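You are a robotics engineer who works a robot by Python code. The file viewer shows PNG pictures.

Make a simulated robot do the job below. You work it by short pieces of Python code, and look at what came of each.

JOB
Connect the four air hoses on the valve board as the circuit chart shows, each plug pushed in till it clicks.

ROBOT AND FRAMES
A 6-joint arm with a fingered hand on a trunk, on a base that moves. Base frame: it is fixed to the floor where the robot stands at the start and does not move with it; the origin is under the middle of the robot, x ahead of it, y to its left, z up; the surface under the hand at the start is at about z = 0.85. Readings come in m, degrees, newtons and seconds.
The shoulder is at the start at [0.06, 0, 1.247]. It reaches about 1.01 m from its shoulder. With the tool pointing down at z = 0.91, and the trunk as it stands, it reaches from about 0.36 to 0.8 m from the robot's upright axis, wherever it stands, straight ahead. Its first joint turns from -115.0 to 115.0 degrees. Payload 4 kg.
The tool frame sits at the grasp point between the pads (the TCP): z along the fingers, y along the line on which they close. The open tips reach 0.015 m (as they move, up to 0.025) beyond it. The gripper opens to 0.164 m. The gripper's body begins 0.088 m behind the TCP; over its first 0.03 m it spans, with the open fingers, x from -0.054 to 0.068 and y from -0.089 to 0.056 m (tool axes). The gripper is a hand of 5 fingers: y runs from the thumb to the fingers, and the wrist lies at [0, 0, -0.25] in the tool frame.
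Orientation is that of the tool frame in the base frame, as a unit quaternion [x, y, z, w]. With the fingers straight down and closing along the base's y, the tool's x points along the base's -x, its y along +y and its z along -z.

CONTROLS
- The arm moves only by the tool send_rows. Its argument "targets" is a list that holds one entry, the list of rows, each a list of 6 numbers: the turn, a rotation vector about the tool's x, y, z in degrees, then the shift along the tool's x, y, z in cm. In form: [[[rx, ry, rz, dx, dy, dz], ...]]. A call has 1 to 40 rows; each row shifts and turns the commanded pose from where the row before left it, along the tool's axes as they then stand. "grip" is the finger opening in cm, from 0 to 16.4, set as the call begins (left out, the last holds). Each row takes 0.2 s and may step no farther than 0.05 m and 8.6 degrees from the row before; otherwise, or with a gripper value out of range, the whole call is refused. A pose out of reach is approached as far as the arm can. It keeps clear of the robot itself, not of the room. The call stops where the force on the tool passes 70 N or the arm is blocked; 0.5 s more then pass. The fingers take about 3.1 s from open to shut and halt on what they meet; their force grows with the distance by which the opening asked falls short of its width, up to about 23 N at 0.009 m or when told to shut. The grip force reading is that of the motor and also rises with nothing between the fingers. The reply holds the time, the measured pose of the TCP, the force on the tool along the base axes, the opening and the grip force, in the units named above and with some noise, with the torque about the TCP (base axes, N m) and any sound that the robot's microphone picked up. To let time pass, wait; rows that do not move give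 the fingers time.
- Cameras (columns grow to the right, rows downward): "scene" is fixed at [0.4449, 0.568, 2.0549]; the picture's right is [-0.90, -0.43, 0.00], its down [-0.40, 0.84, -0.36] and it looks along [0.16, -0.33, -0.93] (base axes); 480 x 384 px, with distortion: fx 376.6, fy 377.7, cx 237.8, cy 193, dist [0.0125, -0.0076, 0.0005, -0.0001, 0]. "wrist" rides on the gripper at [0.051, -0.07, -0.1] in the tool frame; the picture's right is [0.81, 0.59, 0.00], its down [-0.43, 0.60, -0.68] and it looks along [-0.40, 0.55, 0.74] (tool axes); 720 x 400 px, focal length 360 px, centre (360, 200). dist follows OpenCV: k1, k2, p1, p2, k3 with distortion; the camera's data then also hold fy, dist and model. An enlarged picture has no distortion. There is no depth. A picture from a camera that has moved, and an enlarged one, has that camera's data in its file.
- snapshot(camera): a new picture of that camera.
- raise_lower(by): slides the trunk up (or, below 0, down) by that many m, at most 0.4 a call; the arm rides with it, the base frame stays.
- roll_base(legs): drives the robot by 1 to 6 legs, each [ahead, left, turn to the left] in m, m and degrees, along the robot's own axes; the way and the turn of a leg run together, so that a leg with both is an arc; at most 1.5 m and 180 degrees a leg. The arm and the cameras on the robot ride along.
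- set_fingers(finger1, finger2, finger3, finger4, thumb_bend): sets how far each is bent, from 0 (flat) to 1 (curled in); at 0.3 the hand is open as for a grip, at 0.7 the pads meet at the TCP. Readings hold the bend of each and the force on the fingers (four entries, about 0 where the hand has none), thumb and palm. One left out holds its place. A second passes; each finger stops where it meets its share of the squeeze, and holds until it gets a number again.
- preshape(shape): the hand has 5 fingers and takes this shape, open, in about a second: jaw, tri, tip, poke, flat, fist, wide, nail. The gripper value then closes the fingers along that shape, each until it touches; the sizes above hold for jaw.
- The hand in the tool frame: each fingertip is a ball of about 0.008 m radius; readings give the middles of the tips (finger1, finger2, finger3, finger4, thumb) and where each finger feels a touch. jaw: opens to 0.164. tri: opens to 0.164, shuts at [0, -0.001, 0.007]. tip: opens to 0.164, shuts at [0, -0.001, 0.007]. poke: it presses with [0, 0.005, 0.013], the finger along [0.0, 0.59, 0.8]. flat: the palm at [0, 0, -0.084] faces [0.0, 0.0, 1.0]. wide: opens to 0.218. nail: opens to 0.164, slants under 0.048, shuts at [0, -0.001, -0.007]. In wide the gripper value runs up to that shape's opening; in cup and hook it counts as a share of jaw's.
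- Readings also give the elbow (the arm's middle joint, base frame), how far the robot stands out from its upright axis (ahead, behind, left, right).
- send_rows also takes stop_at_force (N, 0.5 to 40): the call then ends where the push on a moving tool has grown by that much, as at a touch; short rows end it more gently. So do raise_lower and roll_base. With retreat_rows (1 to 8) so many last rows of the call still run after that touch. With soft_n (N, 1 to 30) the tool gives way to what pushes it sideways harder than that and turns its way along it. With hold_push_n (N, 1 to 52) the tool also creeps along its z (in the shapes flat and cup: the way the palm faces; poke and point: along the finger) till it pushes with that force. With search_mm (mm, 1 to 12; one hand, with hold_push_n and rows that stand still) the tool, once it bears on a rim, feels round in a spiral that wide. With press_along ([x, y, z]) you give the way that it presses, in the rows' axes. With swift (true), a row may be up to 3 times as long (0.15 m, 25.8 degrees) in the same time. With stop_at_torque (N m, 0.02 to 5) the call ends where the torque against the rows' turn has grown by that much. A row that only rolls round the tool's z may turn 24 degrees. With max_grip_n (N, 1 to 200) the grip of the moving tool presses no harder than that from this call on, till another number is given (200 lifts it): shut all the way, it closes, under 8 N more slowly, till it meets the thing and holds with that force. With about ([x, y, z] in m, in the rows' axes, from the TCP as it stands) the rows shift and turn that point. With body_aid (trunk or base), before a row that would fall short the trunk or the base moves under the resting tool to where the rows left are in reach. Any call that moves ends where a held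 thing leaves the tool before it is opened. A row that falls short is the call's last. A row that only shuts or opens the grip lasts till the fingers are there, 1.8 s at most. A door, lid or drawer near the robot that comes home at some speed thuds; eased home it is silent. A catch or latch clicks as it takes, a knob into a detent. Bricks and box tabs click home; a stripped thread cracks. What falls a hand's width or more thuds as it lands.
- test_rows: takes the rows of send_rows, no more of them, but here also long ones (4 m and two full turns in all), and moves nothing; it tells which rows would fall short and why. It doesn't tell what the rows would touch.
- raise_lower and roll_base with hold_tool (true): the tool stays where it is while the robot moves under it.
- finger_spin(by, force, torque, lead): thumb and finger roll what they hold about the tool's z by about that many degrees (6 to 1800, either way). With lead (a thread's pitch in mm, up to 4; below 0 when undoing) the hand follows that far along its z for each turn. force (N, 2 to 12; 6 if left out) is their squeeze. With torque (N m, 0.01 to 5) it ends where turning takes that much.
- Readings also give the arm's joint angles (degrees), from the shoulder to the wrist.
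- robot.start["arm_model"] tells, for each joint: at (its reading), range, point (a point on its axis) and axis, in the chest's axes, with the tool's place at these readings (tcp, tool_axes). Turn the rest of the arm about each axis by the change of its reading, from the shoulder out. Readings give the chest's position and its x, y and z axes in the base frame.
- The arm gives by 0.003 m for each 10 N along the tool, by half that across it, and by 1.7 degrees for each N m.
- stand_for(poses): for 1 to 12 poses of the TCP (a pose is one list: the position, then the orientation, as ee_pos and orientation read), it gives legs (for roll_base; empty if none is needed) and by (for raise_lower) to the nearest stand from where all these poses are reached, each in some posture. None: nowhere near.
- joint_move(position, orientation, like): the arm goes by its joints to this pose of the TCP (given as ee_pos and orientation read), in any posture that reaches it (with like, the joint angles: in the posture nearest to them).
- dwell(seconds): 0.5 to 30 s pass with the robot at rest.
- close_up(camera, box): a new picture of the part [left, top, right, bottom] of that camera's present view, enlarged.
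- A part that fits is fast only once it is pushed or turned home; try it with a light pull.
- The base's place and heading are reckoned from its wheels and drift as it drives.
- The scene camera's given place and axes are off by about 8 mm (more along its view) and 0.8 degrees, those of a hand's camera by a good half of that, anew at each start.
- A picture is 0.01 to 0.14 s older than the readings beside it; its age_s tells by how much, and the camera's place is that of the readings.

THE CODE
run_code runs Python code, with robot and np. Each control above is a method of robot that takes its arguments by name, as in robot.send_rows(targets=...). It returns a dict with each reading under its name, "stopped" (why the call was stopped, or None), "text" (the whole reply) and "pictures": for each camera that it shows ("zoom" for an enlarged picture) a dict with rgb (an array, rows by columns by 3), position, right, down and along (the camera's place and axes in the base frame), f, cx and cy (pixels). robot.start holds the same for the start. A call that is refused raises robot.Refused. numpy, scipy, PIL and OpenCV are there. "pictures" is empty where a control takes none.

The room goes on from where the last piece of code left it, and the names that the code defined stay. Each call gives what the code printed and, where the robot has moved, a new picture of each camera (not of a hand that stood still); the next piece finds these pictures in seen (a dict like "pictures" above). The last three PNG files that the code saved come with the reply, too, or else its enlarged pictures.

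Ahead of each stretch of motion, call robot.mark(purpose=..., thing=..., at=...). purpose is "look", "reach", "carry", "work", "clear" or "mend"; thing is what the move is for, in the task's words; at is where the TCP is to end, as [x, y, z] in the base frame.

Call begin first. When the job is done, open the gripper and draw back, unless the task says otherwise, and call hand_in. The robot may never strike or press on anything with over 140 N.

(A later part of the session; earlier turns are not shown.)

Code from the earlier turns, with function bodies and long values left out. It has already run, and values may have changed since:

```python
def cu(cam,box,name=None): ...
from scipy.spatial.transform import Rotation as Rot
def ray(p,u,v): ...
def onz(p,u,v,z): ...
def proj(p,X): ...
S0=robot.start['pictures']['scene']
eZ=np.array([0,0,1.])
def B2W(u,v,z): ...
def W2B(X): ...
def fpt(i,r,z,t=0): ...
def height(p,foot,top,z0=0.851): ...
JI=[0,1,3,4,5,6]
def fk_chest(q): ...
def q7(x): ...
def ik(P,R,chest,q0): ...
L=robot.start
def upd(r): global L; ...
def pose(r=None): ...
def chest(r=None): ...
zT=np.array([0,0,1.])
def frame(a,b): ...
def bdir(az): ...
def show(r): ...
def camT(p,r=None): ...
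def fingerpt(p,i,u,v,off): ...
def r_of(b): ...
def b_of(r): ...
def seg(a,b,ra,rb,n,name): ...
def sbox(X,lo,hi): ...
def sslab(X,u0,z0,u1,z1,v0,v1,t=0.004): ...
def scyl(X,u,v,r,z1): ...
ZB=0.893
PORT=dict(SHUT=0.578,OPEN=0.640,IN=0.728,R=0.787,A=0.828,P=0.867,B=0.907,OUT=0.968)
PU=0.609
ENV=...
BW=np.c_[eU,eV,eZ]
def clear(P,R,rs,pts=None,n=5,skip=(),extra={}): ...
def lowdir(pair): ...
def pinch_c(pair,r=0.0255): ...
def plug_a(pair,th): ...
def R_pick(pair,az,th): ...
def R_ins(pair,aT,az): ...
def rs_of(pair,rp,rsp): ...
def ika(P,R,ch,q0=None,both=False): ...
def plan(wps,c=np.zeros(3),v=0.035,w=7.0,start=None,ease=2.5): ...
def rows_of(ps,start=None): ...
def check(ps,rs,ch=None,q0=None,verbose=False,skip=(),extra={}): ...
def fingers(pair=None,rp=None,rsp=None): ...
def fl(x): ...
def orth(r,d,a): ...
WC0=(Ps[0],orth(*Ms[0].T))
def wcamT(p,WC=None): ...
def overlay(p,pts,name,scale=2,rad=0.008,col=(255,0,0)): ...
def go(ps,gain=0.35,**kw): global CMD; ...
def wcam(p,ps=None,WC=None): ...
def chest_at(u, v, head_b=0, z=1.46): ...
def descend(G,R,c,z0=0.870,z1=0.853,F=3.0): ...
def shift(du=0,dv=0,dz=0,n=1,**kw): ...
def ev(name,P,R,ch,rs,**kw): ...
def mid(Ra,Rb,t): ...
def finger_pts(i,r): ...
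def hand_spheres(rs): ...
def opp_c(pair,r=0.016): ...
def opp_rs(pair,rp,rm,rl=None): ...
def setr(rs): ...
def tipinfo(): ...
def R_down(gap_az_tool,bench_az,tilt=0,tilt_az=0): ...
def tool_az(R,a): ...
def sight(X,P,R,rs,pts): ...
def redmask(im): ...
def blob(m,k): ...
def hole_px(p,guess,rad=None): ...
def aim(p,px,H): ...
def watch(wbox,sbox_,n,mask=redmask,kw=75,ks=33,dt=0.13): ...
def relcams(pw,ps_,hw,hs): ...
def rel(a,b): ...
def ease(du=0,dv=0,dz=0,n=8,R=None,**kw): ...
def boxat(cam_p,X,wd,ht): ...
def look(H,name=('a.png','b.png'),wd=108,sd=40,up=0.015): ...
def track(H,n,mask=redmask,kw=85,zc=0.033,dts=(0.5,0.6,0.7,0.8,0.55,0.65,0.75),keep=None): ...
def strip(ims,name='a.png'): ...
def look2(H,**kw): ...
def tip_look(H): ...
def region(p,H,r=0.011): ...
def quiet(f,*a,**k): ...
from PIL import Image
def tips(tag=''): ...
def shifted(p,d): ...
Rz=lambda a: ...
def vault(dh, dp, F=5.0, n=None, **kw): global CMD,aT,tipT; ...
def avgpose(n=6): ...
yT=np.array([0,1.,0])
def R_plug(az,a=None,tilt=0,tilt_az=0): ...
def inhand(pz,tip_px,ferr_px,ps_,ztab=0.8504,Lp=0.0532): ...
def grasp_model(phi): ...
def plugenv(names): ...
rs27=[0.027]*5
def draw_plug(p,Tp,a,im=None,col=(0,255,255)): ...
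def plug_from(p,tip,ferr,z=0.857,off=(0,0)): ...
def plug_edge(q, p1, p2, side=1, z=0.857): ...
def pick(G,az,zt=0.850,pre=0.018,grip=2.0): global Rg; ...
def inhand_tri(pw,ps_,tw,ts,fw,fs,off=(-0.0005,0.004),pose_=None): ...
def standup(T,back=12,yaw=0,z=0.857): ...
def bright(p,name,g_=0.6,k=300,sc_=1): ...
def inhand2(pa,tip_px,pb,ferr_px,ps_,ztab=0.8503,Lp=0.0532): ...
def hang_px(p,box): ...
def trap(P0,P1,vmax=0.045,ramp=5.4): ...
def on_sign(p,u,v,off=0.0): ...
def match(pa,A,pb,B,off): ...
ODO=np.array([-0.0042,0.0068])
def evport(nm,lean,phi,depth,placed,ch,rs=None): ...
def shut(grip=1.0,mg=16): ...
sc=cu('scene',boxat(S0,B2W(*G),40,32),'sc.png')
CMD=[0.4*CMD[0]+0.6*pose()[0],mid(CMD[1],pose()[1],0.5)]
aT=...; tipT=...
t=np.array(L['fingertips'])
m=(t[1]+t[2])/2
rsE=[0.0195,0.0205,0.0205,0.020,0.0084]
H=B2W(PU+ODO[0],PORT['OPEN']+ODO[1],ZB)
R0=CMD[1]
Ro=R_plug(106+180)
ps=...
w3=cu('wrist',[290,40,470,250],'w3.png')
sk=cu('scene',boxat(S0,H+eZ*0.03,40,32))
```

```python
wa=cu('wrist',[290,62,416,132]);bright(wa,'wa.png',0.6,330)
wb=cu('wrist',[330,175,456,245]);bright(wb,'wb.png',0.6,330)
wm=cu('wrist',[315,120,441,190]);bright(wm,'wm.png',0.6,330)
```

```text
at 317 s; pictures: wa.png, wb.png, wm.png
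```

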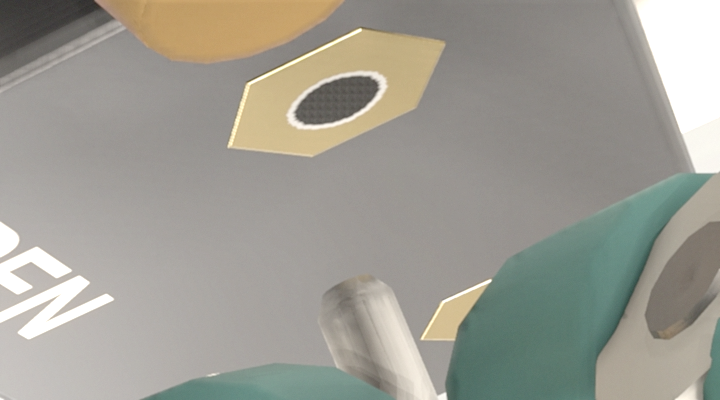

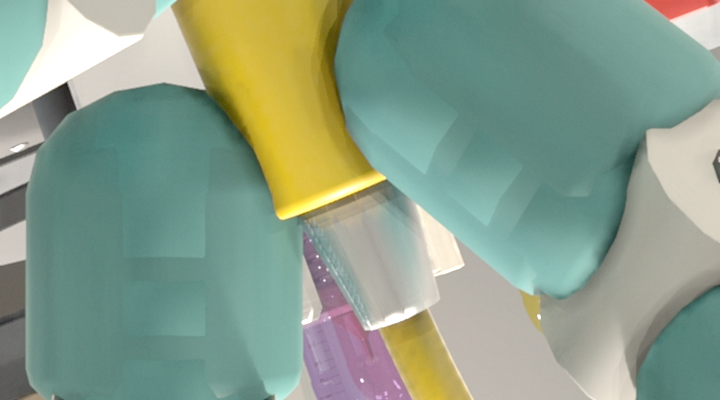

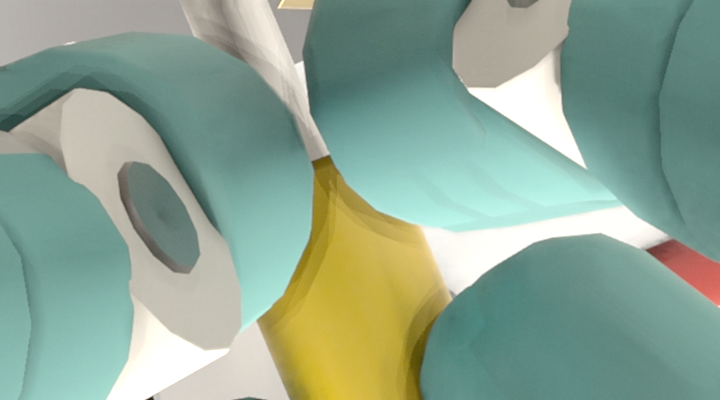

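```python
from scipy.optimize import least_squares
ID=[np.zeros(3),np.eye(3)]
def fit_plug(obs,pinch,side=None,x0=None,sx=0.0006,sn=0.001):
    # obs: list of (zoom picture, s along plug from tip, px); pinch: axis point between the pads (tool frame); side: a.(cam-rear face)
    def unpack(x):
        a=np.array([x[3],x[4],1.0]);return x[:3],a/np.linalg.norm(a)
    def res(x):
        T,a=unpack(x);out=[]
        for p,s,px in obs:
            q=wcam(p,ID);out+=list((proj(q,T-a*s)-px)/(q['f']/0.15*0.0002))
        d=T+a*((pinch-T)@a)-pinch;n=np.array([0,a[2],-a[1]]);out+=[d[0]/sx,d@n/sn]
        if side is not None: out.append((a@(WC0[0]-(T-a*0.0435))-side)/0.003)
        return np.array(out)
    x0=x0 if x0 is not None else np.r_[tipT,aT[0]/aT[2],aT[1]/aT[2]]
    s=least_squares(res,x0,x_scale=[1e-3]*3+[0.02]*2);T,a=unpack(s.x)
    print('tip',np.round(T*1000,1),'a',a,'phi',np.round(np.degrees(np.arctan2(-a[1],a[2])),1),'res',np.round(s.fun,1),'s',round((T-pinch)@a*1000,1))
    return T,a
pinchT=np.array([-0.0004,0.0192,0.010])
T1,a1=fit_plug([(wa,0,(350,286)),(wb,0.0532,(402,316))],pinchT,side=0.0)
T2,a2=fit_plug([(wa,0,(350,286)),(wb,0.0532,(402,316))],pinchT)
for nm,ps_ in (('cmd',CMD),('meas',pose())):
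    Hh=onz(wcam(wa,ps_),337,100,ZB);print(nm,'hole',W2B(Hh),'tip',W2B(ps_[0]+ps_[1]@T1),'dir',W2B(ps_[1]@a1))
# hole distance from the size of the hex
q=wcam(wa);hx=[(362,29),(445,42),(416,108),(312,156),(229,148),(246,83)]
X=np.array([W2B(onz(q,*p,ZB)) for p in hx]);print(X.mean(0),np.linalg.norm(X-X.mean(0),axis=1))
sk0=cu('scene',boxat(S0,B2W(0.612,0.67,0.9),40,32))
X=np.array([W2B(onz(sk0,p[0]/2,p[1]/2,ZB)) for p in [(699,186),(741,237),(716,297),(648,312),(603,260),(631,198)]]);print(X.mean(0),np.linalg.norm(X-X.mean(0),axis=1))
```

```text
tip [  2.8 -10.7  34.5] a [ 0.0748 -0.7511  0.6559] phi 48.9 res [ 0.3  0.7 -0.4 -0.7  0.5 -1.2  0.7] s 38.8
tip [  3.9 -12.2  31.6] a [ 0.114  -0.8172  0.5649] phi 55.3 res [ 0.  -0.   0.  -0.  -0.1 -0.1] s 38.3
cmd hole [0.6071 0.6439 0.893 ] tip [0.6045 0.6519 0.9104] dir [-0.0315  0.093  -0.9952]
meas hole [0.608  0.6444 0.893 ] tip [0.6053 0.6521 0.9102] dir [-0.0333  0.0916 -0.9952]
[0.6072 0.6446 0.893 ] [0.0093 0.0094 0.0094 0.0093 0.0094 0.0095]
[0.6105 0.639  0.893 ] [0.0091 0.0091 0.0092 0.0093 0.0094 0.0093]
at 317 s; pictures: 513_zoom.png
```

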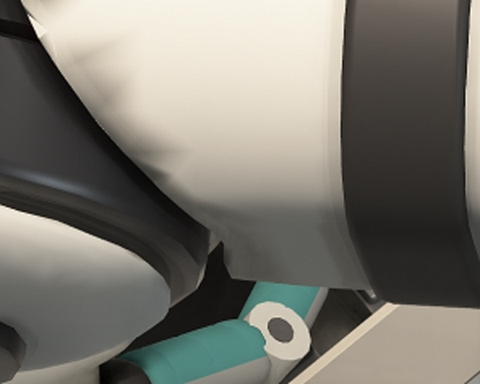

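```python
tipT,aT=T1,a1
def straighten(R,a,frac=1.0):
    aw=R@a;ax=np.cross(aw,-eZ);an=np.arcsin(np.linalg.norm(ax))
    return Rot.from_rotvec(ax/np.linalg.norm(ax)*an*frac).as_matrix()@R
H=B2W(0.6072,0.6452,ZB)
Ro=straighten(CMD[1],aT,0.75)
ps=plan([(H+eZ*0.0045,Ro)],tipT,v=0.006,w=2,ease=1.5);check(ps,rsE)
r=go(ps,gain=0);tips()
wa=cu('wrist',[300,80,408,140]);bright(wa,'wa.png',0.6,330)
wb=cu('wrist',[330,175,456,245]);bright(wb,'wb.png',0.6,330)
print(proj(wcam(wa,ID),tipT),proj(wcam(wb,ID),tipT-aT*0.0532),proj(wcam(wa),H))
```

```text
4 rows; qmin [-25.  77.  76. -39.  60. 153.] qmax [-24.  82.  81. -38.  64. 155.] maxstep [0. 1. 2. 1. 1. 1.] end [-25.  82.  76. -39.  64. 155.] 
    [(7, 'cone', 'f5mid', 3), (15, 'blocks', 'f5prox', 3), (29, 'bsign', 'fore', 3), (40, 'rib2', 'wrist', 3), (56, 'air', 'f1prox', 3)]
t 318.0 stopped None B [0.6028 0.6621 0.9296] F [-0.1, 0.7, 0.1] T [-0.02, 0.04, 0.0] q [-24.8, 81.6, 0.0, 76.4, -39.2, 63.4, 155.3]
  bend [0.64, 0.64, 0.64, 0.64, 0.7] ff [0.0, 4.5, 4.4, 0.0, 0.1, 0.0] gap 0.0042 gf 4.6 {'touch': [None, [0.0061, 0.018, 0.0095], [-0.0064, 0.018, 0.0093], None, None]}
  meas-cmd mm [-0.5 -0.9  0.7] deg [ 0.07 -0.01 -0.25]
  r [19.5 20.7 20.6 20.2  8.4] az [ 107.   34.  -37. -108. -173.] z [7.1 7.  8.4 6.7 6.7]
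    pair [0.618  0.6479 0.9365] [0.5944 0.6429 0.9369] sep 24.2
    touch 1 [-5.1 -3.5 -0.6] tool [-5.6  0.9  2.5]
    touch 2 [ 6.2 -0.6  0.1] tool [6.  1.6 0.9]
[342.6126 215.9645] [401.0255 313.9869] [316.4441 150.8034]
at 318 s; pictures: scene, wrist, wa.png, wb.png
```

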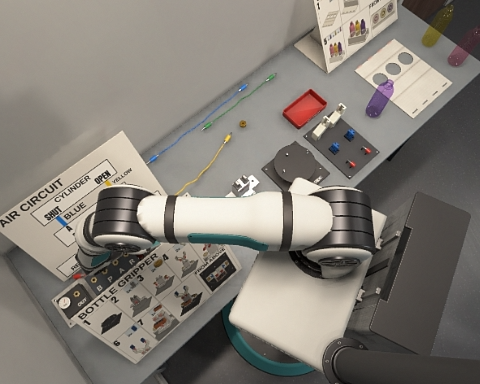

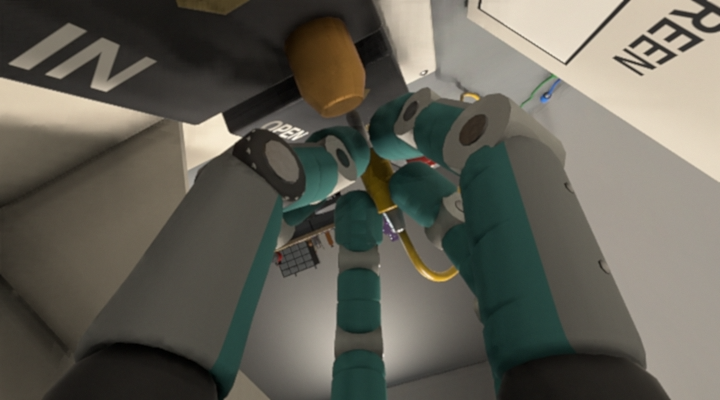

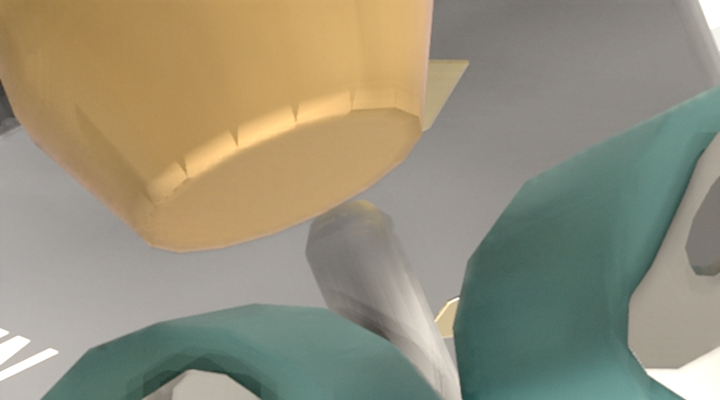

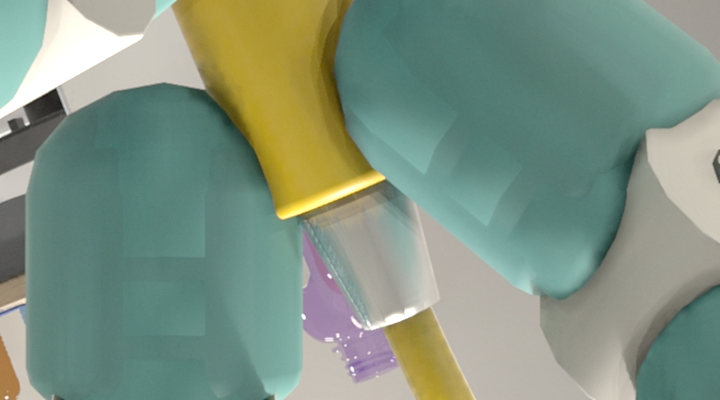

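```python
q0=onz(wcam(wa),468,61,ZB);print('corner now',W2B(q0))
k=np.cross(eZ,bdir(95));Rt=Rot.from_rotvec(-k*np.radians(4.5)).as_matrix()@CMD[1];print('dir',W2B(Rt@aT))
robot.mark(purpose='work',thing='yellow plug into cylinder OPEN',at=fl(H-eZ*0.008-Rt@tipT))
ps=plan([(H+eZ*0.002,Rt)],tipT,v=0.002,w=2.3,ease=0)
ps+=plan([(H-eZ*0.004,Rt)],tipT,v=0.001,ease=0,start=ps[-1])
r=go(ps,gain=0,stop_at_force=1.5);tips()
print('tip',W2B(CMD[0]+CMD[1]@tipT),W2B(pose()[0]+pose()[1]@tipT))
wa=cu('wrist',[300,80,408,140]);bright(wa,'wa.png',0.6,330)
wb=cu('wrist',[330,175,456,245]);bright(wb,'wb.png',0.6,330)
```

```text
corner now [0.6183 0.648  0.893 ]
dir [-0.0147  0.1014 -0.9947]
t 320.3 stopped None B [0.6038 0.6623 0.9219] F [-0.2, -1.0, 0.2] T [-0.01, 0.03, -0.01] q [-23.6, 79.7, 0.0, 79.8, -39.1, 57.5, 155.4]
  bend [0.64, 0.64, 0.64, 0.64, 0.7] ff [0.0, 4.7, 4.4, 0.1, 0.0, 0.1] gap 0.0042 gf 5.0 {'touch': [None, [0.0062, 0.0186, 0.0091], [-0.0052, 0.0189, 0.0087], None, None]}
  meas-cmd mm [0.2 1.8 0.2] deg [ 0.05 -0.08 -0.12]
  r [19.5 20.7 20.6 20.2  8.4] az [ 107.   34.  -37. -108. -173.] z [7.1 7.  8.4 6.7 6.7]
    pair [0.6191 0.6477 0.9276] [0.5955 0.6425 0.9278] sep 24.2
    touch 1 [-4.9 -3.6 -0.1] tool [-5.5  1.5  2.1]
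    touch 2 [ 7.5 -0.6  1. ] tool [7.2 2.5 0.3]
tip [0.6072 0.6452 0.889 ] [0.6074 0.647  0.8892]
at 320 s; pictures: scene, wrist, wa.png, wb.png
```

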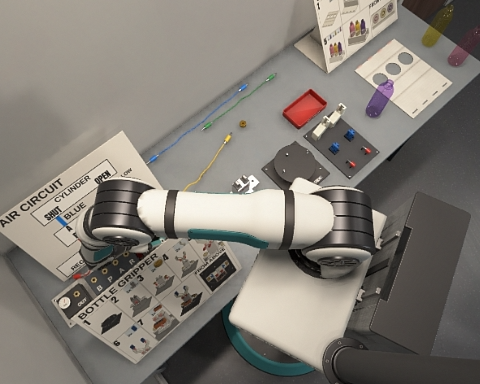

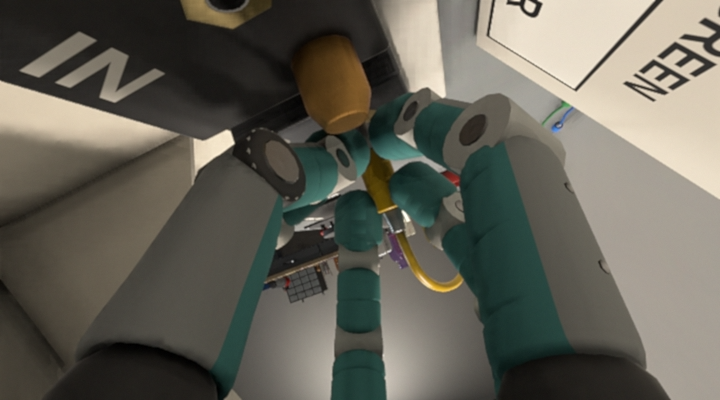

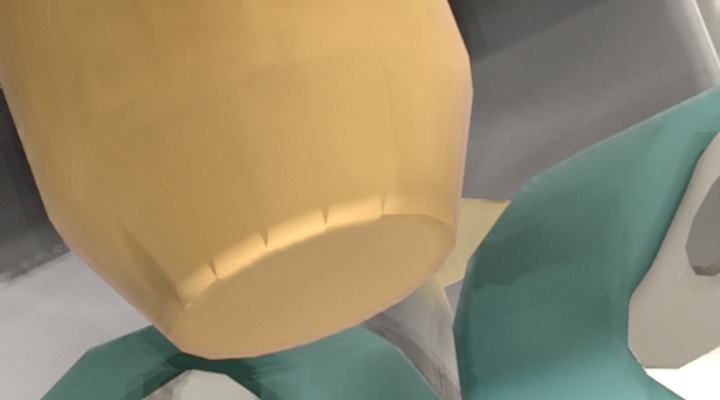

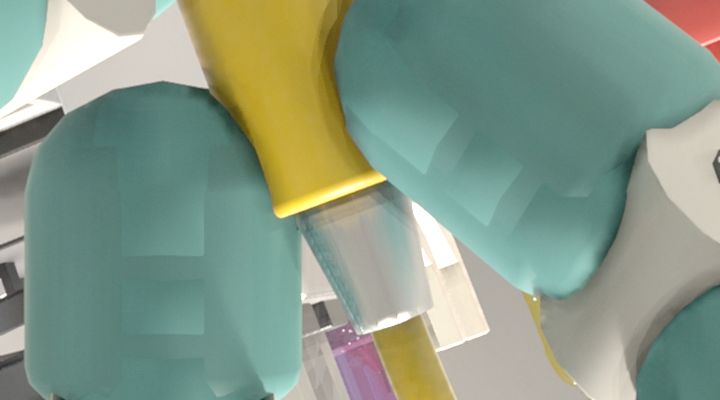

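```python
d=CMD[1]@aT;lat=np.array([d[0],d[1],0])*0.038
P0=CMD[0].copy();R0=CMD[1]
ps=[(P0+lat*min(1,(i+1)/4)*0.85-eZ*0.001*(i+1),R0) for i in range(7)]
r=go(ps,gain=0,stop_at_force=3.0);tips()
print('pinch height above block',(CMD[0]+CMD[1]@pinchT)[2]-ZB)
wb=cu('wrist',[330,175,456,245]);bright(wb,'wb.png',0.6,330)
```

```text
t 322.0 stopped stopped in row 6: the force on the tool changed by as much as was asked; the commanded pose now lies on the row's line, as far along as the tool got B [0.6021 0.6645 0.9189] F [0.8, -0.2, 1.0] T [-0.05, 0.0, 0.05] q [-23.9, 80.2, 0.0, 79.0, -38.9, 57.8, 155.3]
  bend [0.64, 0.63, 0.64, 0.64, 0.7] ff [0.0, 4.7, 4.5, 0.0, 0.0, 0.0] gap 0.0042 gf 4.4 {'touch': [None, [0.0058, 0.0185, 0.0086], [-0.0077, 0.0183, 0.0084], None, None]}
  meas-cmd mm [-1.1  0.9  0.9] deg [ 0.05 -0.08 -0.12]
  r [19.5 21.  20.6 20.2  8.4] az [ 107.   34.  -37. -108. -173.] z [7.1 7.1 8.4 6.7 6.7]
    pair [0.6173 0.6495 0.9248] [0.5937 0.6447 0.9248] sep 24.1
    touch 1 [-5.4 -2.9 -0. ] tool [-5.8  1.   1.5]
    touch 2 [ 5.  -0.4  1. ] tool [4.7 1.9 0. ]
pinch height above block 0.030765129834251836
at 322 s; pictures: scene, wrist, wb.png
```

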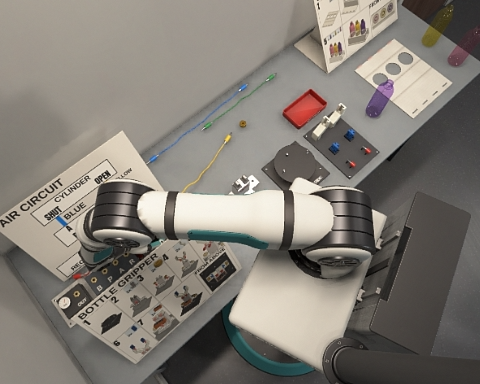

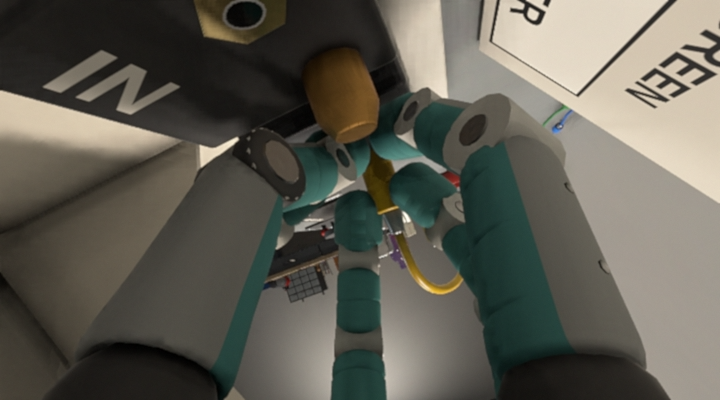

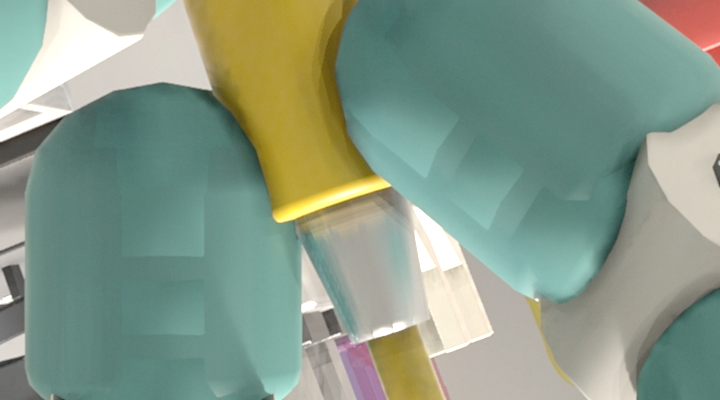

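```python
P0=CMD[0].copy();R0=CMD[1]
ps=[(P0-eZ*0.001*(i+1),R0) for i in range(6)]
r=go(ps,gain=0,stop_at_force=7.0);tips()
print('pinch height above block',(CMD[0]+CMD[1]@pinchT)[2]-ZB)
wb=cu('wrist',[330,175,456,245]);bright(wb,'wb.png',0.6,330)
```

```text
t 323.5 stopped None B [0.6031 0.6652 0.913 ] F [0.1, 0.5, 3.0] T [-0.04, -0.01, -0.02] q [-23.9, 81.2, 0.0, 77.9, -38.8, 58.0, 155.2]
  bend [0.64, 0.63, 0.63, 0.64, 0.7] ff [0.0, 4.7, 4.7, 0.0, 0.1, 0.1] gap 0.0042 gf 4.7 {'touch': [None, [0.0067, 0.0192, 0.0086], [-0.0072, 0.0182, 0.0088], None, None]}
  meas-cmd mm [-0.1  1.7  1. ] deg [-0.13  0.03 -0.06]
  r [19.5 21.1 20.6 20.2  8.4] az [ 107.   29.  -37. -108. -173.] z [7.1 8.1 8.4 6.7 6.7]
    pair [0.6174 0.6487 0.9189] [0.5947 0.6455 0.9189] sep 22.9
    touch 1 [-3.4 -1.6  0.4] tool [-3.7  0.8  0.5]
    touch 2 [ 5.5 -0.5  0.6] tool [5.2 1.8 0.4]
pinch height above block 0.02476512983425183
at 323 s; pictures: scene, wrist, wb.png
```

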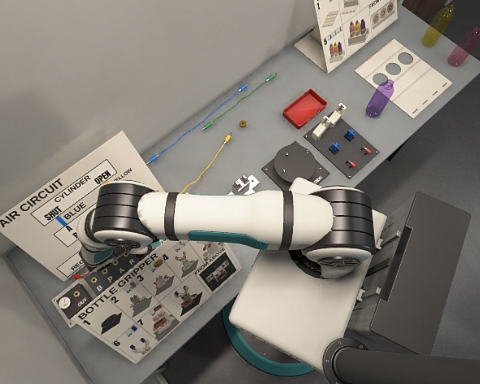

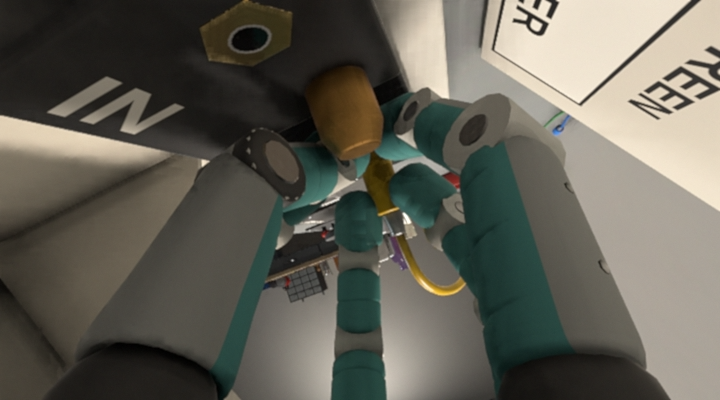

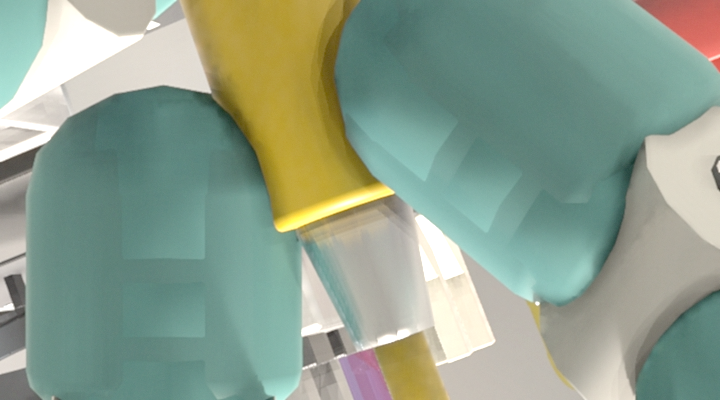

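```python
X=CMD[0]+CMD[1]@pinchT+eZ*0.0007
yb=(CMD[1]@yT)@BW;paz=np.degrees(np.arctan2(yb[1],yb[0]));print('pair az',paz,W2B(X))
Ru=R_down(0,paz,8,paz+180)
print((Ru@zT)@BW,(CMD[1]@zT)@BW)
ps=plan([(X,Ru)],pinchT,v=0.01,w=5.5,ease=1.5);check(ps,rsE)
```

```text
pair az -74.94701332323937 [0.6073 0.6431 0.9185]
[ 0.0361 -0.1344 -0.9903] [ 0.084  -0.6785 -0.7298]
8 rows; qmin [-24.  65.  78. -39.  16. 135.] qmax [-11.  81. 104. -28.  58. 155.] maxstep [2. 3. 5. 4. 6. 6.] end [-11.  65. 104. -28.  16. 135.] 
    [(0, 'blocks', 'f5tip', 0), (2, 'cone', 'f1tip', 0), (33, 'bsign', 'fore', 0), (41, 'rib1', 'f4prox', 7), (43, 'rib2', 'wrist', 0)]
at 323 s; pictures: none, as the robot has not moved
```

```python
r=go(ps,gain=0);tips()
wb=cu('wrist',[290,90,470,250]);bright(wb,'wb0.png',0.6,330)
if min(L['finger forces'][1:3])>2:
    P0=CMD[0].copy();R0=CMD[1]
    r=go([(P0-eZ*0.001*(i+1),R0) for i in range(10)],gain=0,stop_at_force=14.0);tips()
    print('pinch height above block',(CMD[0]+CMD[1]@pinchT)[2]-ZB)
wb=cu('wrist',[290,90,470,250]);bright(wb,'wb.png',0.6,330)
```

```text
t 325.5 stopped None B [0.6028 0.6622 0.9265] F [0.2, 1.9, -0.6] T [-0.01, -0.01, 0.06] q [-10.7, 64.3, 0.0, 104.1, -29.1, 15.5, 136.0]
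  bend [0.64, 0.64, 0.66, 0.64, 0.7] ff [0.0, 3.9, 3.4, 0.0, 0.0, 0.0] gap 0.0042 gf 3.9 {'touch': [None, [0.0061, 0.0186, 0.0092], [-0.0053, 0.0177, 0.0067], None, None]}
  meas-cmd mm [ 0.4 -0.7  0.8] deg [ 0.12 -0.15 -0.01]
  r [19.5 19.5 15.7 20.2  8.4] az [ 107.   36.  -35. -108. -173.] z [7.1 7.3 6.1 6.7 6.7]
    pair [0.6182 0.6491 0.9215] [0.5975 0.6468 0.9222] sep 20.9
    touch 1 [-4.4 -4.3 -1.5] tool [-5.4  2.8  1.9]
    touch 2 [ 5.  -3.8  0.1] tool [3.8 4.9 0.6]
t 328.3 stopped stopped in row 10: the held thing left the tool; the commanded pose is now the measured one B [0.6022 0.6643 0.916 ] F [0.2, 0.2, -0.7] T [0.0, 0.01, -0.02] q [-10.9, 66.0, 0.0, 102.9, -29.9, 15.3, 137.0]
  bend [0.64, 0.64, 0.64, 0.64, 0.7] ff [0.0, 1.1, 0.7, 0.1, 0.0, 0.0] gap 0.0042 gf 1.2 {'touch': [None, [0.0071, 0.0192, 0.0076], [-0.0063, 0.0183, 0.0072], None, None]}
  meas-cmd mm [-0.1  1.4  0. ] deg [ 0.09 -0.05 -0.02]
  r [19.5 21.3 19.3 20.2  8.4] az [ 107.   39.  -39. -108. -173.] z [7.1 6.7 7.  6.7 6.7]
    pair [0.6197 0.6511 0.9117] [0.5946 0.6459 0.9111] sep 25.7
    touch 1 [-5.5 -4.4 -0.5] tool [-6.4  2.7  0.9]
    touch 2 [ 6.6 -1.7  0.3] tool [5.9 3.3 0.2]
pinch height above block 0.015765129834251823
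at 328 s; pictures: scene, wrist, wb0.png, wb.png
```

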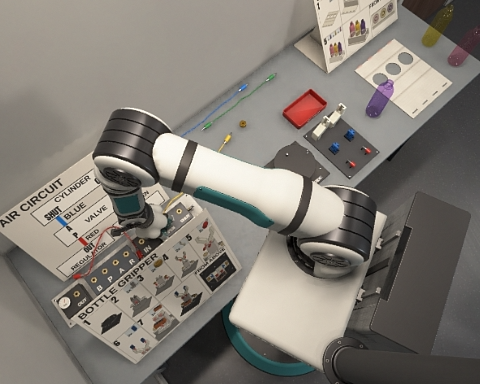

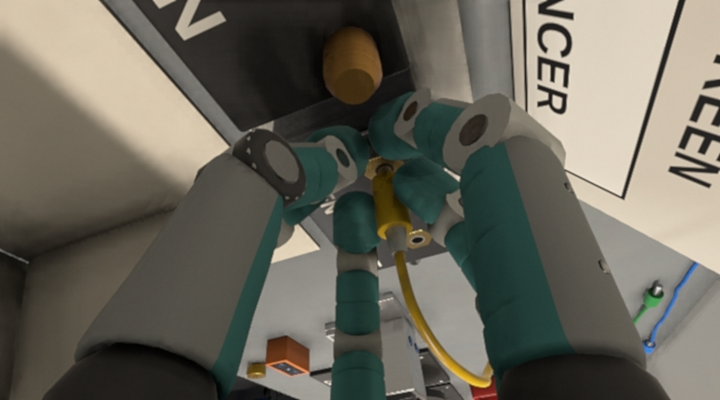

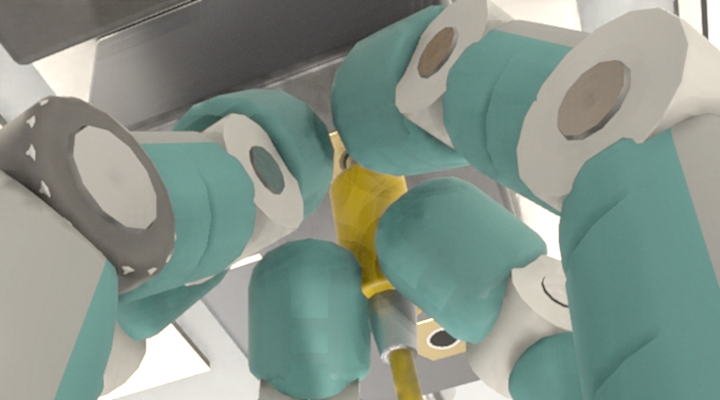

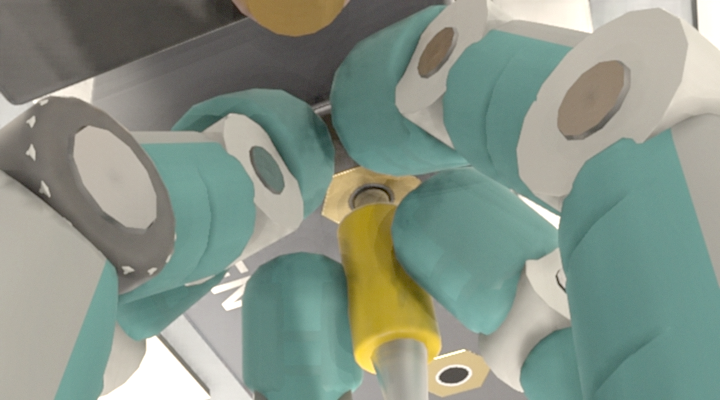

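```python
CMD=list(pose())
Hh=onz(wcam(wb),371,200,ZB);print('hole',W2B(Hh),'tool',np.round(CMD[1].T@(Hh-CMD[0])*1000,1))
o,d=ray(wcam(wb),398,350);s_=np.linalg.lstsq(d[:2,None],(Hh-o)[:2],rcond=None)[0][0];print('rear face',W2B(o+d*s_))
Rr=R_down(0,paz)
H=0.5*(Hh+B2W(0.6072,0.6455,ZB))
Pg=H+eZ*(0.023+0.007)
ps=[(CMD[0]+eZ*0.001,CMD[1]),(CMD[0]+eZ*0.002,CMD[1]),(CMD[0]+eZ*0.003,CMD[1])]
ps+=plan([(Pg,Rr)],v=0.006,w=3,start=ps[-1],ease=1.5);check(ps,rs27)
robot.mark(purpose='work',thing='yellow plug: regrip all round and push it home in cylinder OPEN',at=fl(Pg-eZ*0.006))
r=go(ps,grip=3.8,stop_at_force=4);tips()
wb=cu('wrist',[270,90,470,250]);im=draw_plug(wcam(wb),H-eZ*0.012,-eZ);Image.fromarray(im).save('wb.png')
```

```text
hole [0.6082 0.6449 0.893 ] tool [ 0.7 16.9 25.6]
rear face [0.6082 0.6449 0.9261]
8 rows; qmin [-11.  64. 102. -30.  10. 101.] qmax [ -4.  66. 106.   0.  16. 137.] maxstep [ 2.  0.  1.  9.  2. 11.] end [ -4.  64. 106.   0.  10. 101.] 
    [(2, 'cone', 'f1tip', 0), (5, 'blocks', 'f5tip', 0), (34, 'rib1', 'f4prox', 4), (48, 'table', 'f5tip', 0), (51, 'bsign', 'wrist', 0)]
t 330.4 stopped None B [0.6073 0.6442 0.9227] F [0.1, -0.6, -0.3] T [-0.01, 0.0, -0.01] q [-4.3, 63.9, 0.0, 106.2, -1.5, 9.9, 102.7]
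  bend [0.61, 0.61, 0.61, 0.61, 0.61] ff [0.0, 0.0, 0.0, 0.1, 0.0, 0.0] gap 0.0381 gf 0.1 {}
  meas-cmd mm [-0.4 -1.  -0.3] deg [-0.22 -0.07 -0.  ]
  r [27.2 27.3 27.2 26.7 27.8] az [ 107.   35.  -35. -107. -178.] z [5.5 7.1 6.1 6.1 7.4]
    pair [0.6281 0.6266 0.9157] [0.5978 0.6186 0.9167] sep 31.4
at 330 s; pictures: scene, wrist, wb.png
```

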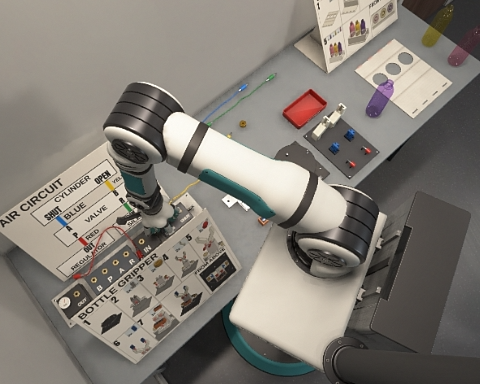

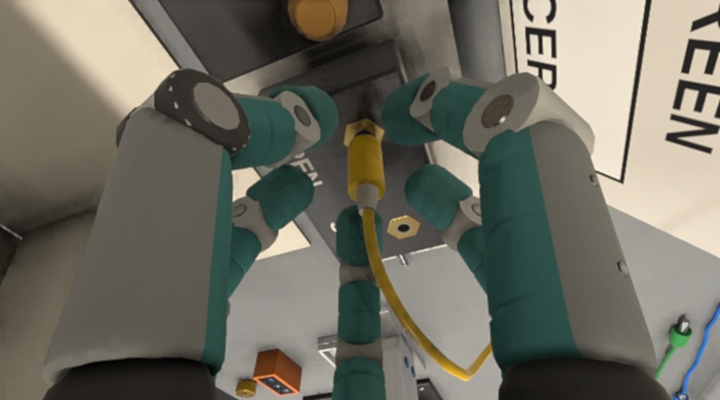

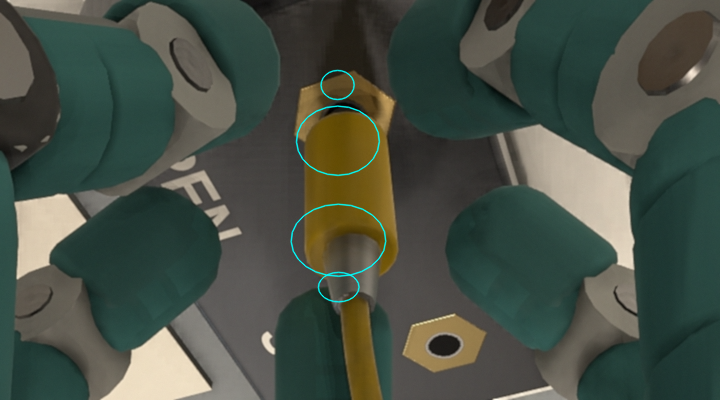

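```python
Hh=onz(wcam(wb),345,114,ZB);print(W2B(Hh),W2B(CMD[0]))
Pg=Hh+eZ*0.031
r=go([(0.5*(Pg+CMD[0]),CMD[1]),(Pg,CMD[1]),(Pg,CMD[1])],gain=0,grip=0,max_grip_n=200);tips()
wb=cu('wrist',[270,90,470,250],'wb0.png')
P0=CMD[0].copy();R0=CMD[1]
r=go([(P0-eZ*0.001*(i+1),R0) for i in range(6)],gain=0,stop_at_force=25.0);tips()
print(r['text'][-300:])
wb=cu('wrist',[270,90,470,250],'wb.png')
```

```text
[0.6094 0.6461 0.893 ] [0.6075 0.6449 0.9229]
t 331.4 stopped None B [0.6087 0.6453 0.9251] F [-0.7, 0.2, 0.3] T [0.01, -0.03, 0.02] q [-4.3, 63.8, 0.0, 106.0, -1.6, 10.2, 102.8]
  bend [0.66, 0.67, 0.65, 0.67, 0.66] ff [0.1, 0.8, 0.2, 0.5, 0.0, 0.0] gap 0.014 gf 0.1 {'touch': [None, [0.0041, 0.0069, 0.0075], [-0.0068, 0.0077, 0.0068], [-0.0083, -0.0001, 0.0075], None]}
  meas-cmd mm [-0.7 -0.8  1.1] deg [-0.14 -0.05 -0.  ]
  r [16.9 14.9 17.9 15.2 14.8] az [ 108.   35.  -37. -103. -180.] z [7.4 6.7 7.2 7.4 7.5]
    pair [0.6201 0.6358 0.9185] [0.6021 0.6286 0.918 ] sep 19.3
    touch 1 [-5.6  4.  -0.8] tool [-4.4 -5.3  0.8]
    touch 2 [2.  7.5 0.4] tool [ 3.9 -6.7 -0.4]
    touch 3 [ 7.2 -1.6 -0.1] tool [6.5 3.4 0.1]
t 333.3 stopped None B [0.6091 0.644  0.9199] F [0.0, -1.3, 8.8] T [0.01, -0.01, 0.01] q [-4.3, 64.4, 0.0, 105.5, -1.8, 10.1, 103.0]
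  bend [0.69, 0.68, 0.67, 0.68, 0.69] ff [23.2, 23.1, 22.8, 22.2, 26.6, 0.0] gap 0.0065 gf 23.0 {'touch': [[0.0056, -0.001, 0.0071], [0.0026, 0.0065, 0.0073], [-0.0058, 0.0075, 0.0059], [-0.0065, -0.0022, 0.0061], [0.0002, -0.0047, 0.0056]]}
  meas-cmd mm [-0.4 -2.1  1.9] deg [-0.21 -0.19  0.11]
  r [ 9.  12.  14.3 11.4  8.8] az [ 102.   47.  -34. -109.  179.] z [6.  7.  6.3 6.6 5.9]
    pair [0.6197 0.6384 0.913 ] [0.6045 0.6304 0.9137] sep 17.2
    touch 0 [-2.8 -1.7 -1.1] tool [-3.2  0.9  1.1]
    touch 1 [-6.4 -0.1 -0.3] tool [-6.2 -1.6  0.3]
    touch 2 [1.  4.8 0.4] tool [ 2.2 -4.4 -0.4]
    touch 3 [ 4.5 -0.3  0.5] tool [ 4.3  1.5 -0.5]
    touch 4 [ 1.2 -3.9  0.3] tool [ 0.1  4.1 -0.3]
n about the tool's z of: [70.0, -270.0]
trunk travel left (down, up): [-0.974, 0.016]
robot x, y, heading: [0.3062, 0.3314, -0.7]
stands out: [0.587, 0.326, 0.308, 0.308]
chest position: [0.3077, 0.3352, 1.4462]
chest axes: [[0.9999, -0.0103, -0.0013], [0.0103, 0.9999, -0.001], [0.0014, 0.001, 1.0]]
at 333 s; pictures: scene, wrist, wb0.png, wb.png
```

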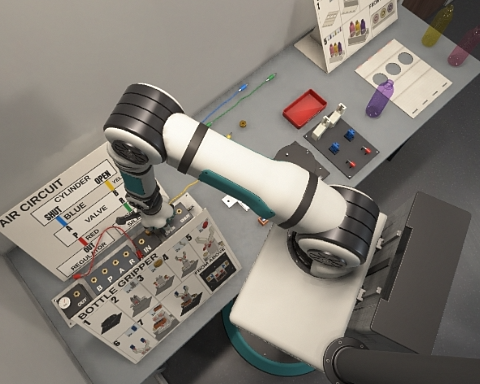

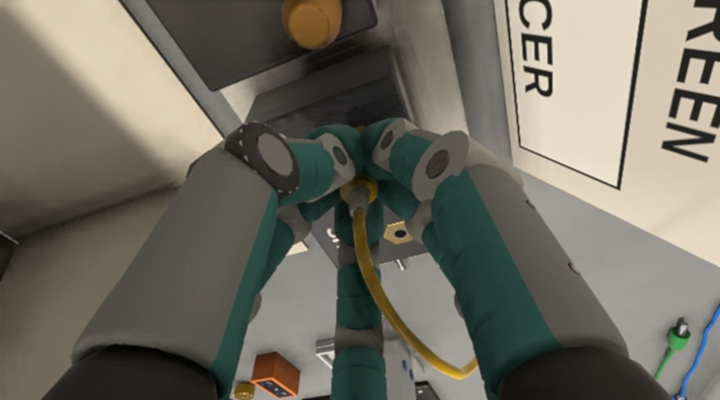

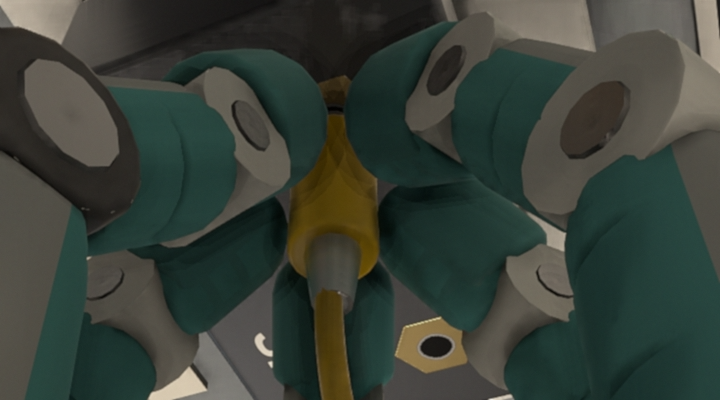

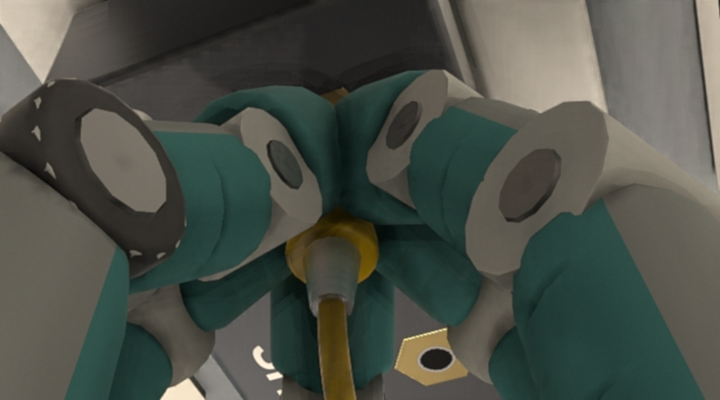

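```python
P0=CMD[0].copy();R0=CMD[1]
for i in range(4):
    r=go([(CMD[0]-eZ*0.001,R0),(CMD[0]-eZ*0.002,R0)],gain=0,stop_at_force=20.0)
    if r.get('heard') or r['stopped'] or r['ft_force'][2]>28: break
tips()
wb=cu('wrist',[270,90,470,250],'wb.png')
```

```text
t 333.9 stopped None B [0.609  0.6441 0.9194] F [0.7, 0.1, 11.0] T [-0.03, -0.02, 0.0] q [-4.3, 64.5, 0.0, 105.4, -1.9, 10.0, 103.1]
  bend [0.69, 0.68, 0.67, 0.68, 0.69] ff [23.2, 23.6, 22.8, 22.5, 26.5, 0.0] gap 0.0065 gf 23.4 {'touch': [[0.0058, -0.0003, 0.0074], [0.0043, 0.0071, 0.0065], [-0.0052, 0.0078, 0.0056], [-0.0071, -0.0024, 0.006], [0.0003, -0.0053, 0.0061]]}
  meas-cmd mm [-0.4 -2.1  3.4] deg [-0.21 -0.19  0.11]
t 334.6 stopped None B [0.6087 0.6454 0.9182] F [1.1, -0.6, 8.5] T [-0.04, 0.0, 0.02] q [-4.4, 65.0, 0.0, 105.1, -2.0, 9.9, 103.2]
  bend [0.69, 0.68, 0.67, 0.68, 0.69] ff [22.0, 24.5, 22.7, 22.6, 26.5, 0.0] gap 0.0065 gf 23.0 {'touch': [[0.0049, -0.0005, 0.0073], [0.0047, 0.0067, 0.0069], [-0.0064, 0.0077, 0.0061], [-0.0066, -0.0022, 0.0072], [-0.0002, -0.0041, 0.0067]], 'heard': 'snap'}
  meas-cmd mm [-0.8 -0.7  4.2] deg [-0.25 -0.09  0.11]
  >> heard: snap
  r [ 9.  11.5 14.3 11.4  8.8] az [ 102.   37.  -34. -109.  179.] z [6.  7.  6.3 6.6 5.9]
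    pair [0.6178 0.6383 0.9113] [0.6041 0.6318 0.912 ] sep 15.2
    touch 0 [-3.4 -2.4 -1.3] tool [-3.9  1.4  1.3]
    touch 1 [-2.8  1.8  0.1] tool [-2.2 -2.5 -0.1]
    touch 2 [0.4 4.5 0.2] tool [ 1.6 -4.2 -0.2]
    touch 3 [ 4.4 -0.4 -0.6] tool [4.2 1.5 0.6]
    touch 4 [ 0.9 -4.6 -0.8] tool [-0.3  4.7  0.8]
at 335 s; pictures: scene, wrist, wb.png
```

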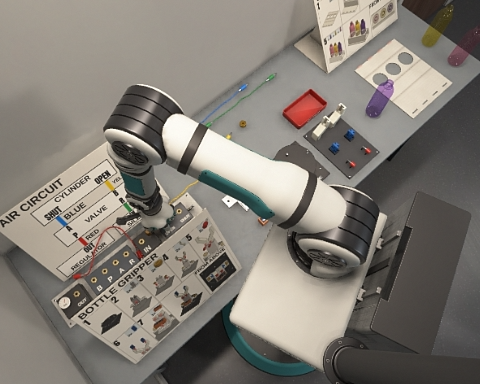

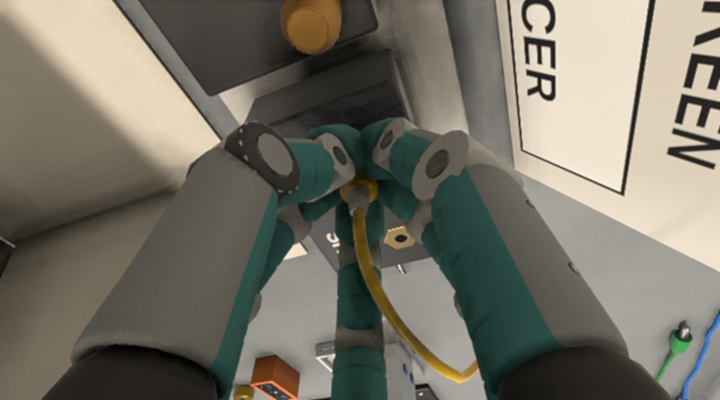

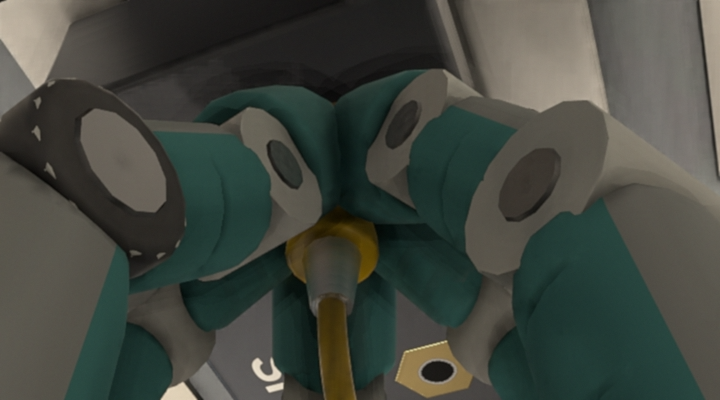

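```python
robot.mark(purpose='work',thing='yellow plug in cylinder OPEN: light pull to check it',at=fl(CMD[0]+eZ*0.007))
z0=pose()[0][2]
r=go([(CMD[0]+eZ*0.002*(i+1),R0) for i in range(4)],gain=0);print('rise mm',(pose()[0][2]-z0)*1000)
wb=cu('wrist',[270,90,470,250],'wb.png')
```

```text
t 335.7 stopped None B [0.6092 0.6446 0.9185] F [1.5, 0.9, -3.6] T [0.0, -0.04, -0.01] q [-4.3, 64.5, 0.0, 105.7, -1.7, 9.8, 102.8]
  bend [0.69, 0.68, 0.67, 0.68, 0.69] ff [20.5, 23.1, 20.8, 21.3, 25.1, 0.1] gap 0.0064 gf 22.9 {'touch': [[0.0051, -0.0007, 0.0069], [0.0035, 0.0061, 0.0065], [-0.0061, 0.0074, 0.0055], [-0.0073, -0.0019, 0.0057], [0.0003, -0.0055, 0.0066]]}
  meas-cmd mm [-0.3 -1.6 -3.5] deg [-0.25 -0.09 -0.  ]
rise mm 0.29999999999996696
at 336 s; pictures: scene, wrist, wb.png
```

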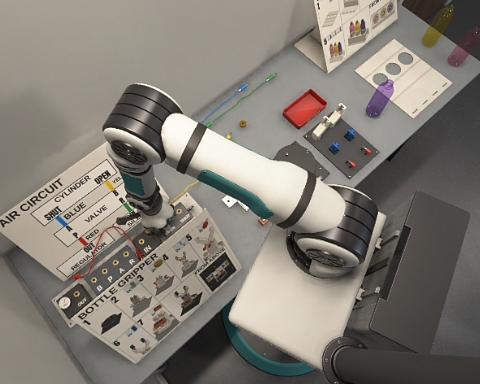

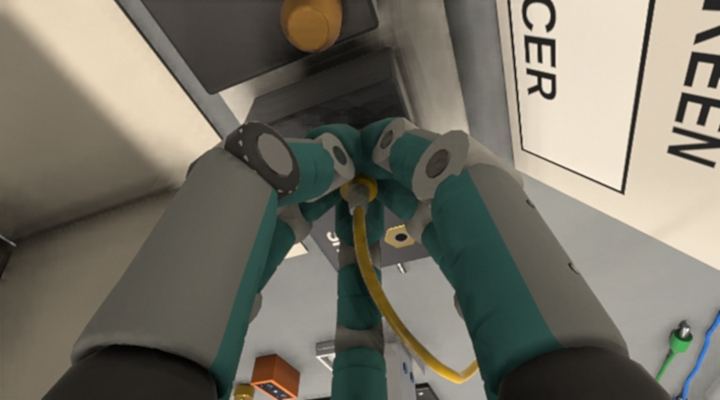

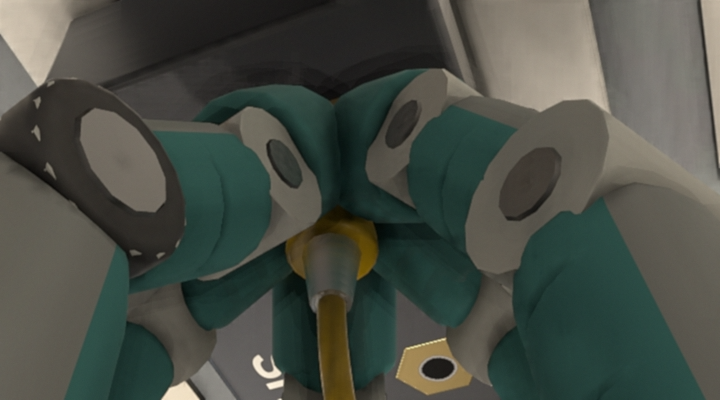

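```python
r=go([(CMD[0]+eZ*0.0015*(i+1),R0) for i in range(2)],gain=0);print('rise mm',(pose()[0][2]-z0)*1000)
held=r['ft_force'][2]<-5.5;print('holds',held)
if held:
    robot.mark(purpose='clear',thing='yellow plug in cylinder OPEN',at=fl(B2W(0.61,0.70,1.02)))
    P0=CMD[0]-eZ*0.005
    ps=[(P0,R0),(P0,R0),(P0,R0)]
    ps+=plan([(P0+B2W(0,0.002,0.03),R0),(B2W(0.607,0.70,1.02),R0)],v=0.025,start=ps[-1],ease=1.5)
    r=go(ps,grip=3.4,gain=0.6)
s4=cu('scene',boxat(S0,B2W(0.66,0.5,0.89),180,144));Image.fromarray(s4['rgb']).resize((960,768)).save('s4.png')
```

```text
t 336.6 stopped None B [0.609  0.6462 0.9244] F [-0.4, -1.7, 0.6] T [-0.04, 0.0, -0.01] q [-4.4, 63.8, 0.0, 105.9, -1.9, 10.3, 103.2]
  bend [0.69, 0.68, 0.67, 0.68, 0.69] ff [20.2, 23.8, 22.2, 22.1, 25.0, 0.0] gap 0.0061 gf 23.0 {'touch': [[0.0045, -0.0008, 0.007], [0.0043, 0.0071, 0.0063], [-0.006, 0.0078, 0.0053], [-0.0071, -0.0017, 0.0055], [-0.0004, -0.005, 0.0065]]}
  meas-cmd mm [-0.4  0.1 -0.6] deg [-0.36 -0.12 -0.  ]
rise mm 6.199999999999983
holds False
at 337 s; pictures: scene, wrist, s4.png
```

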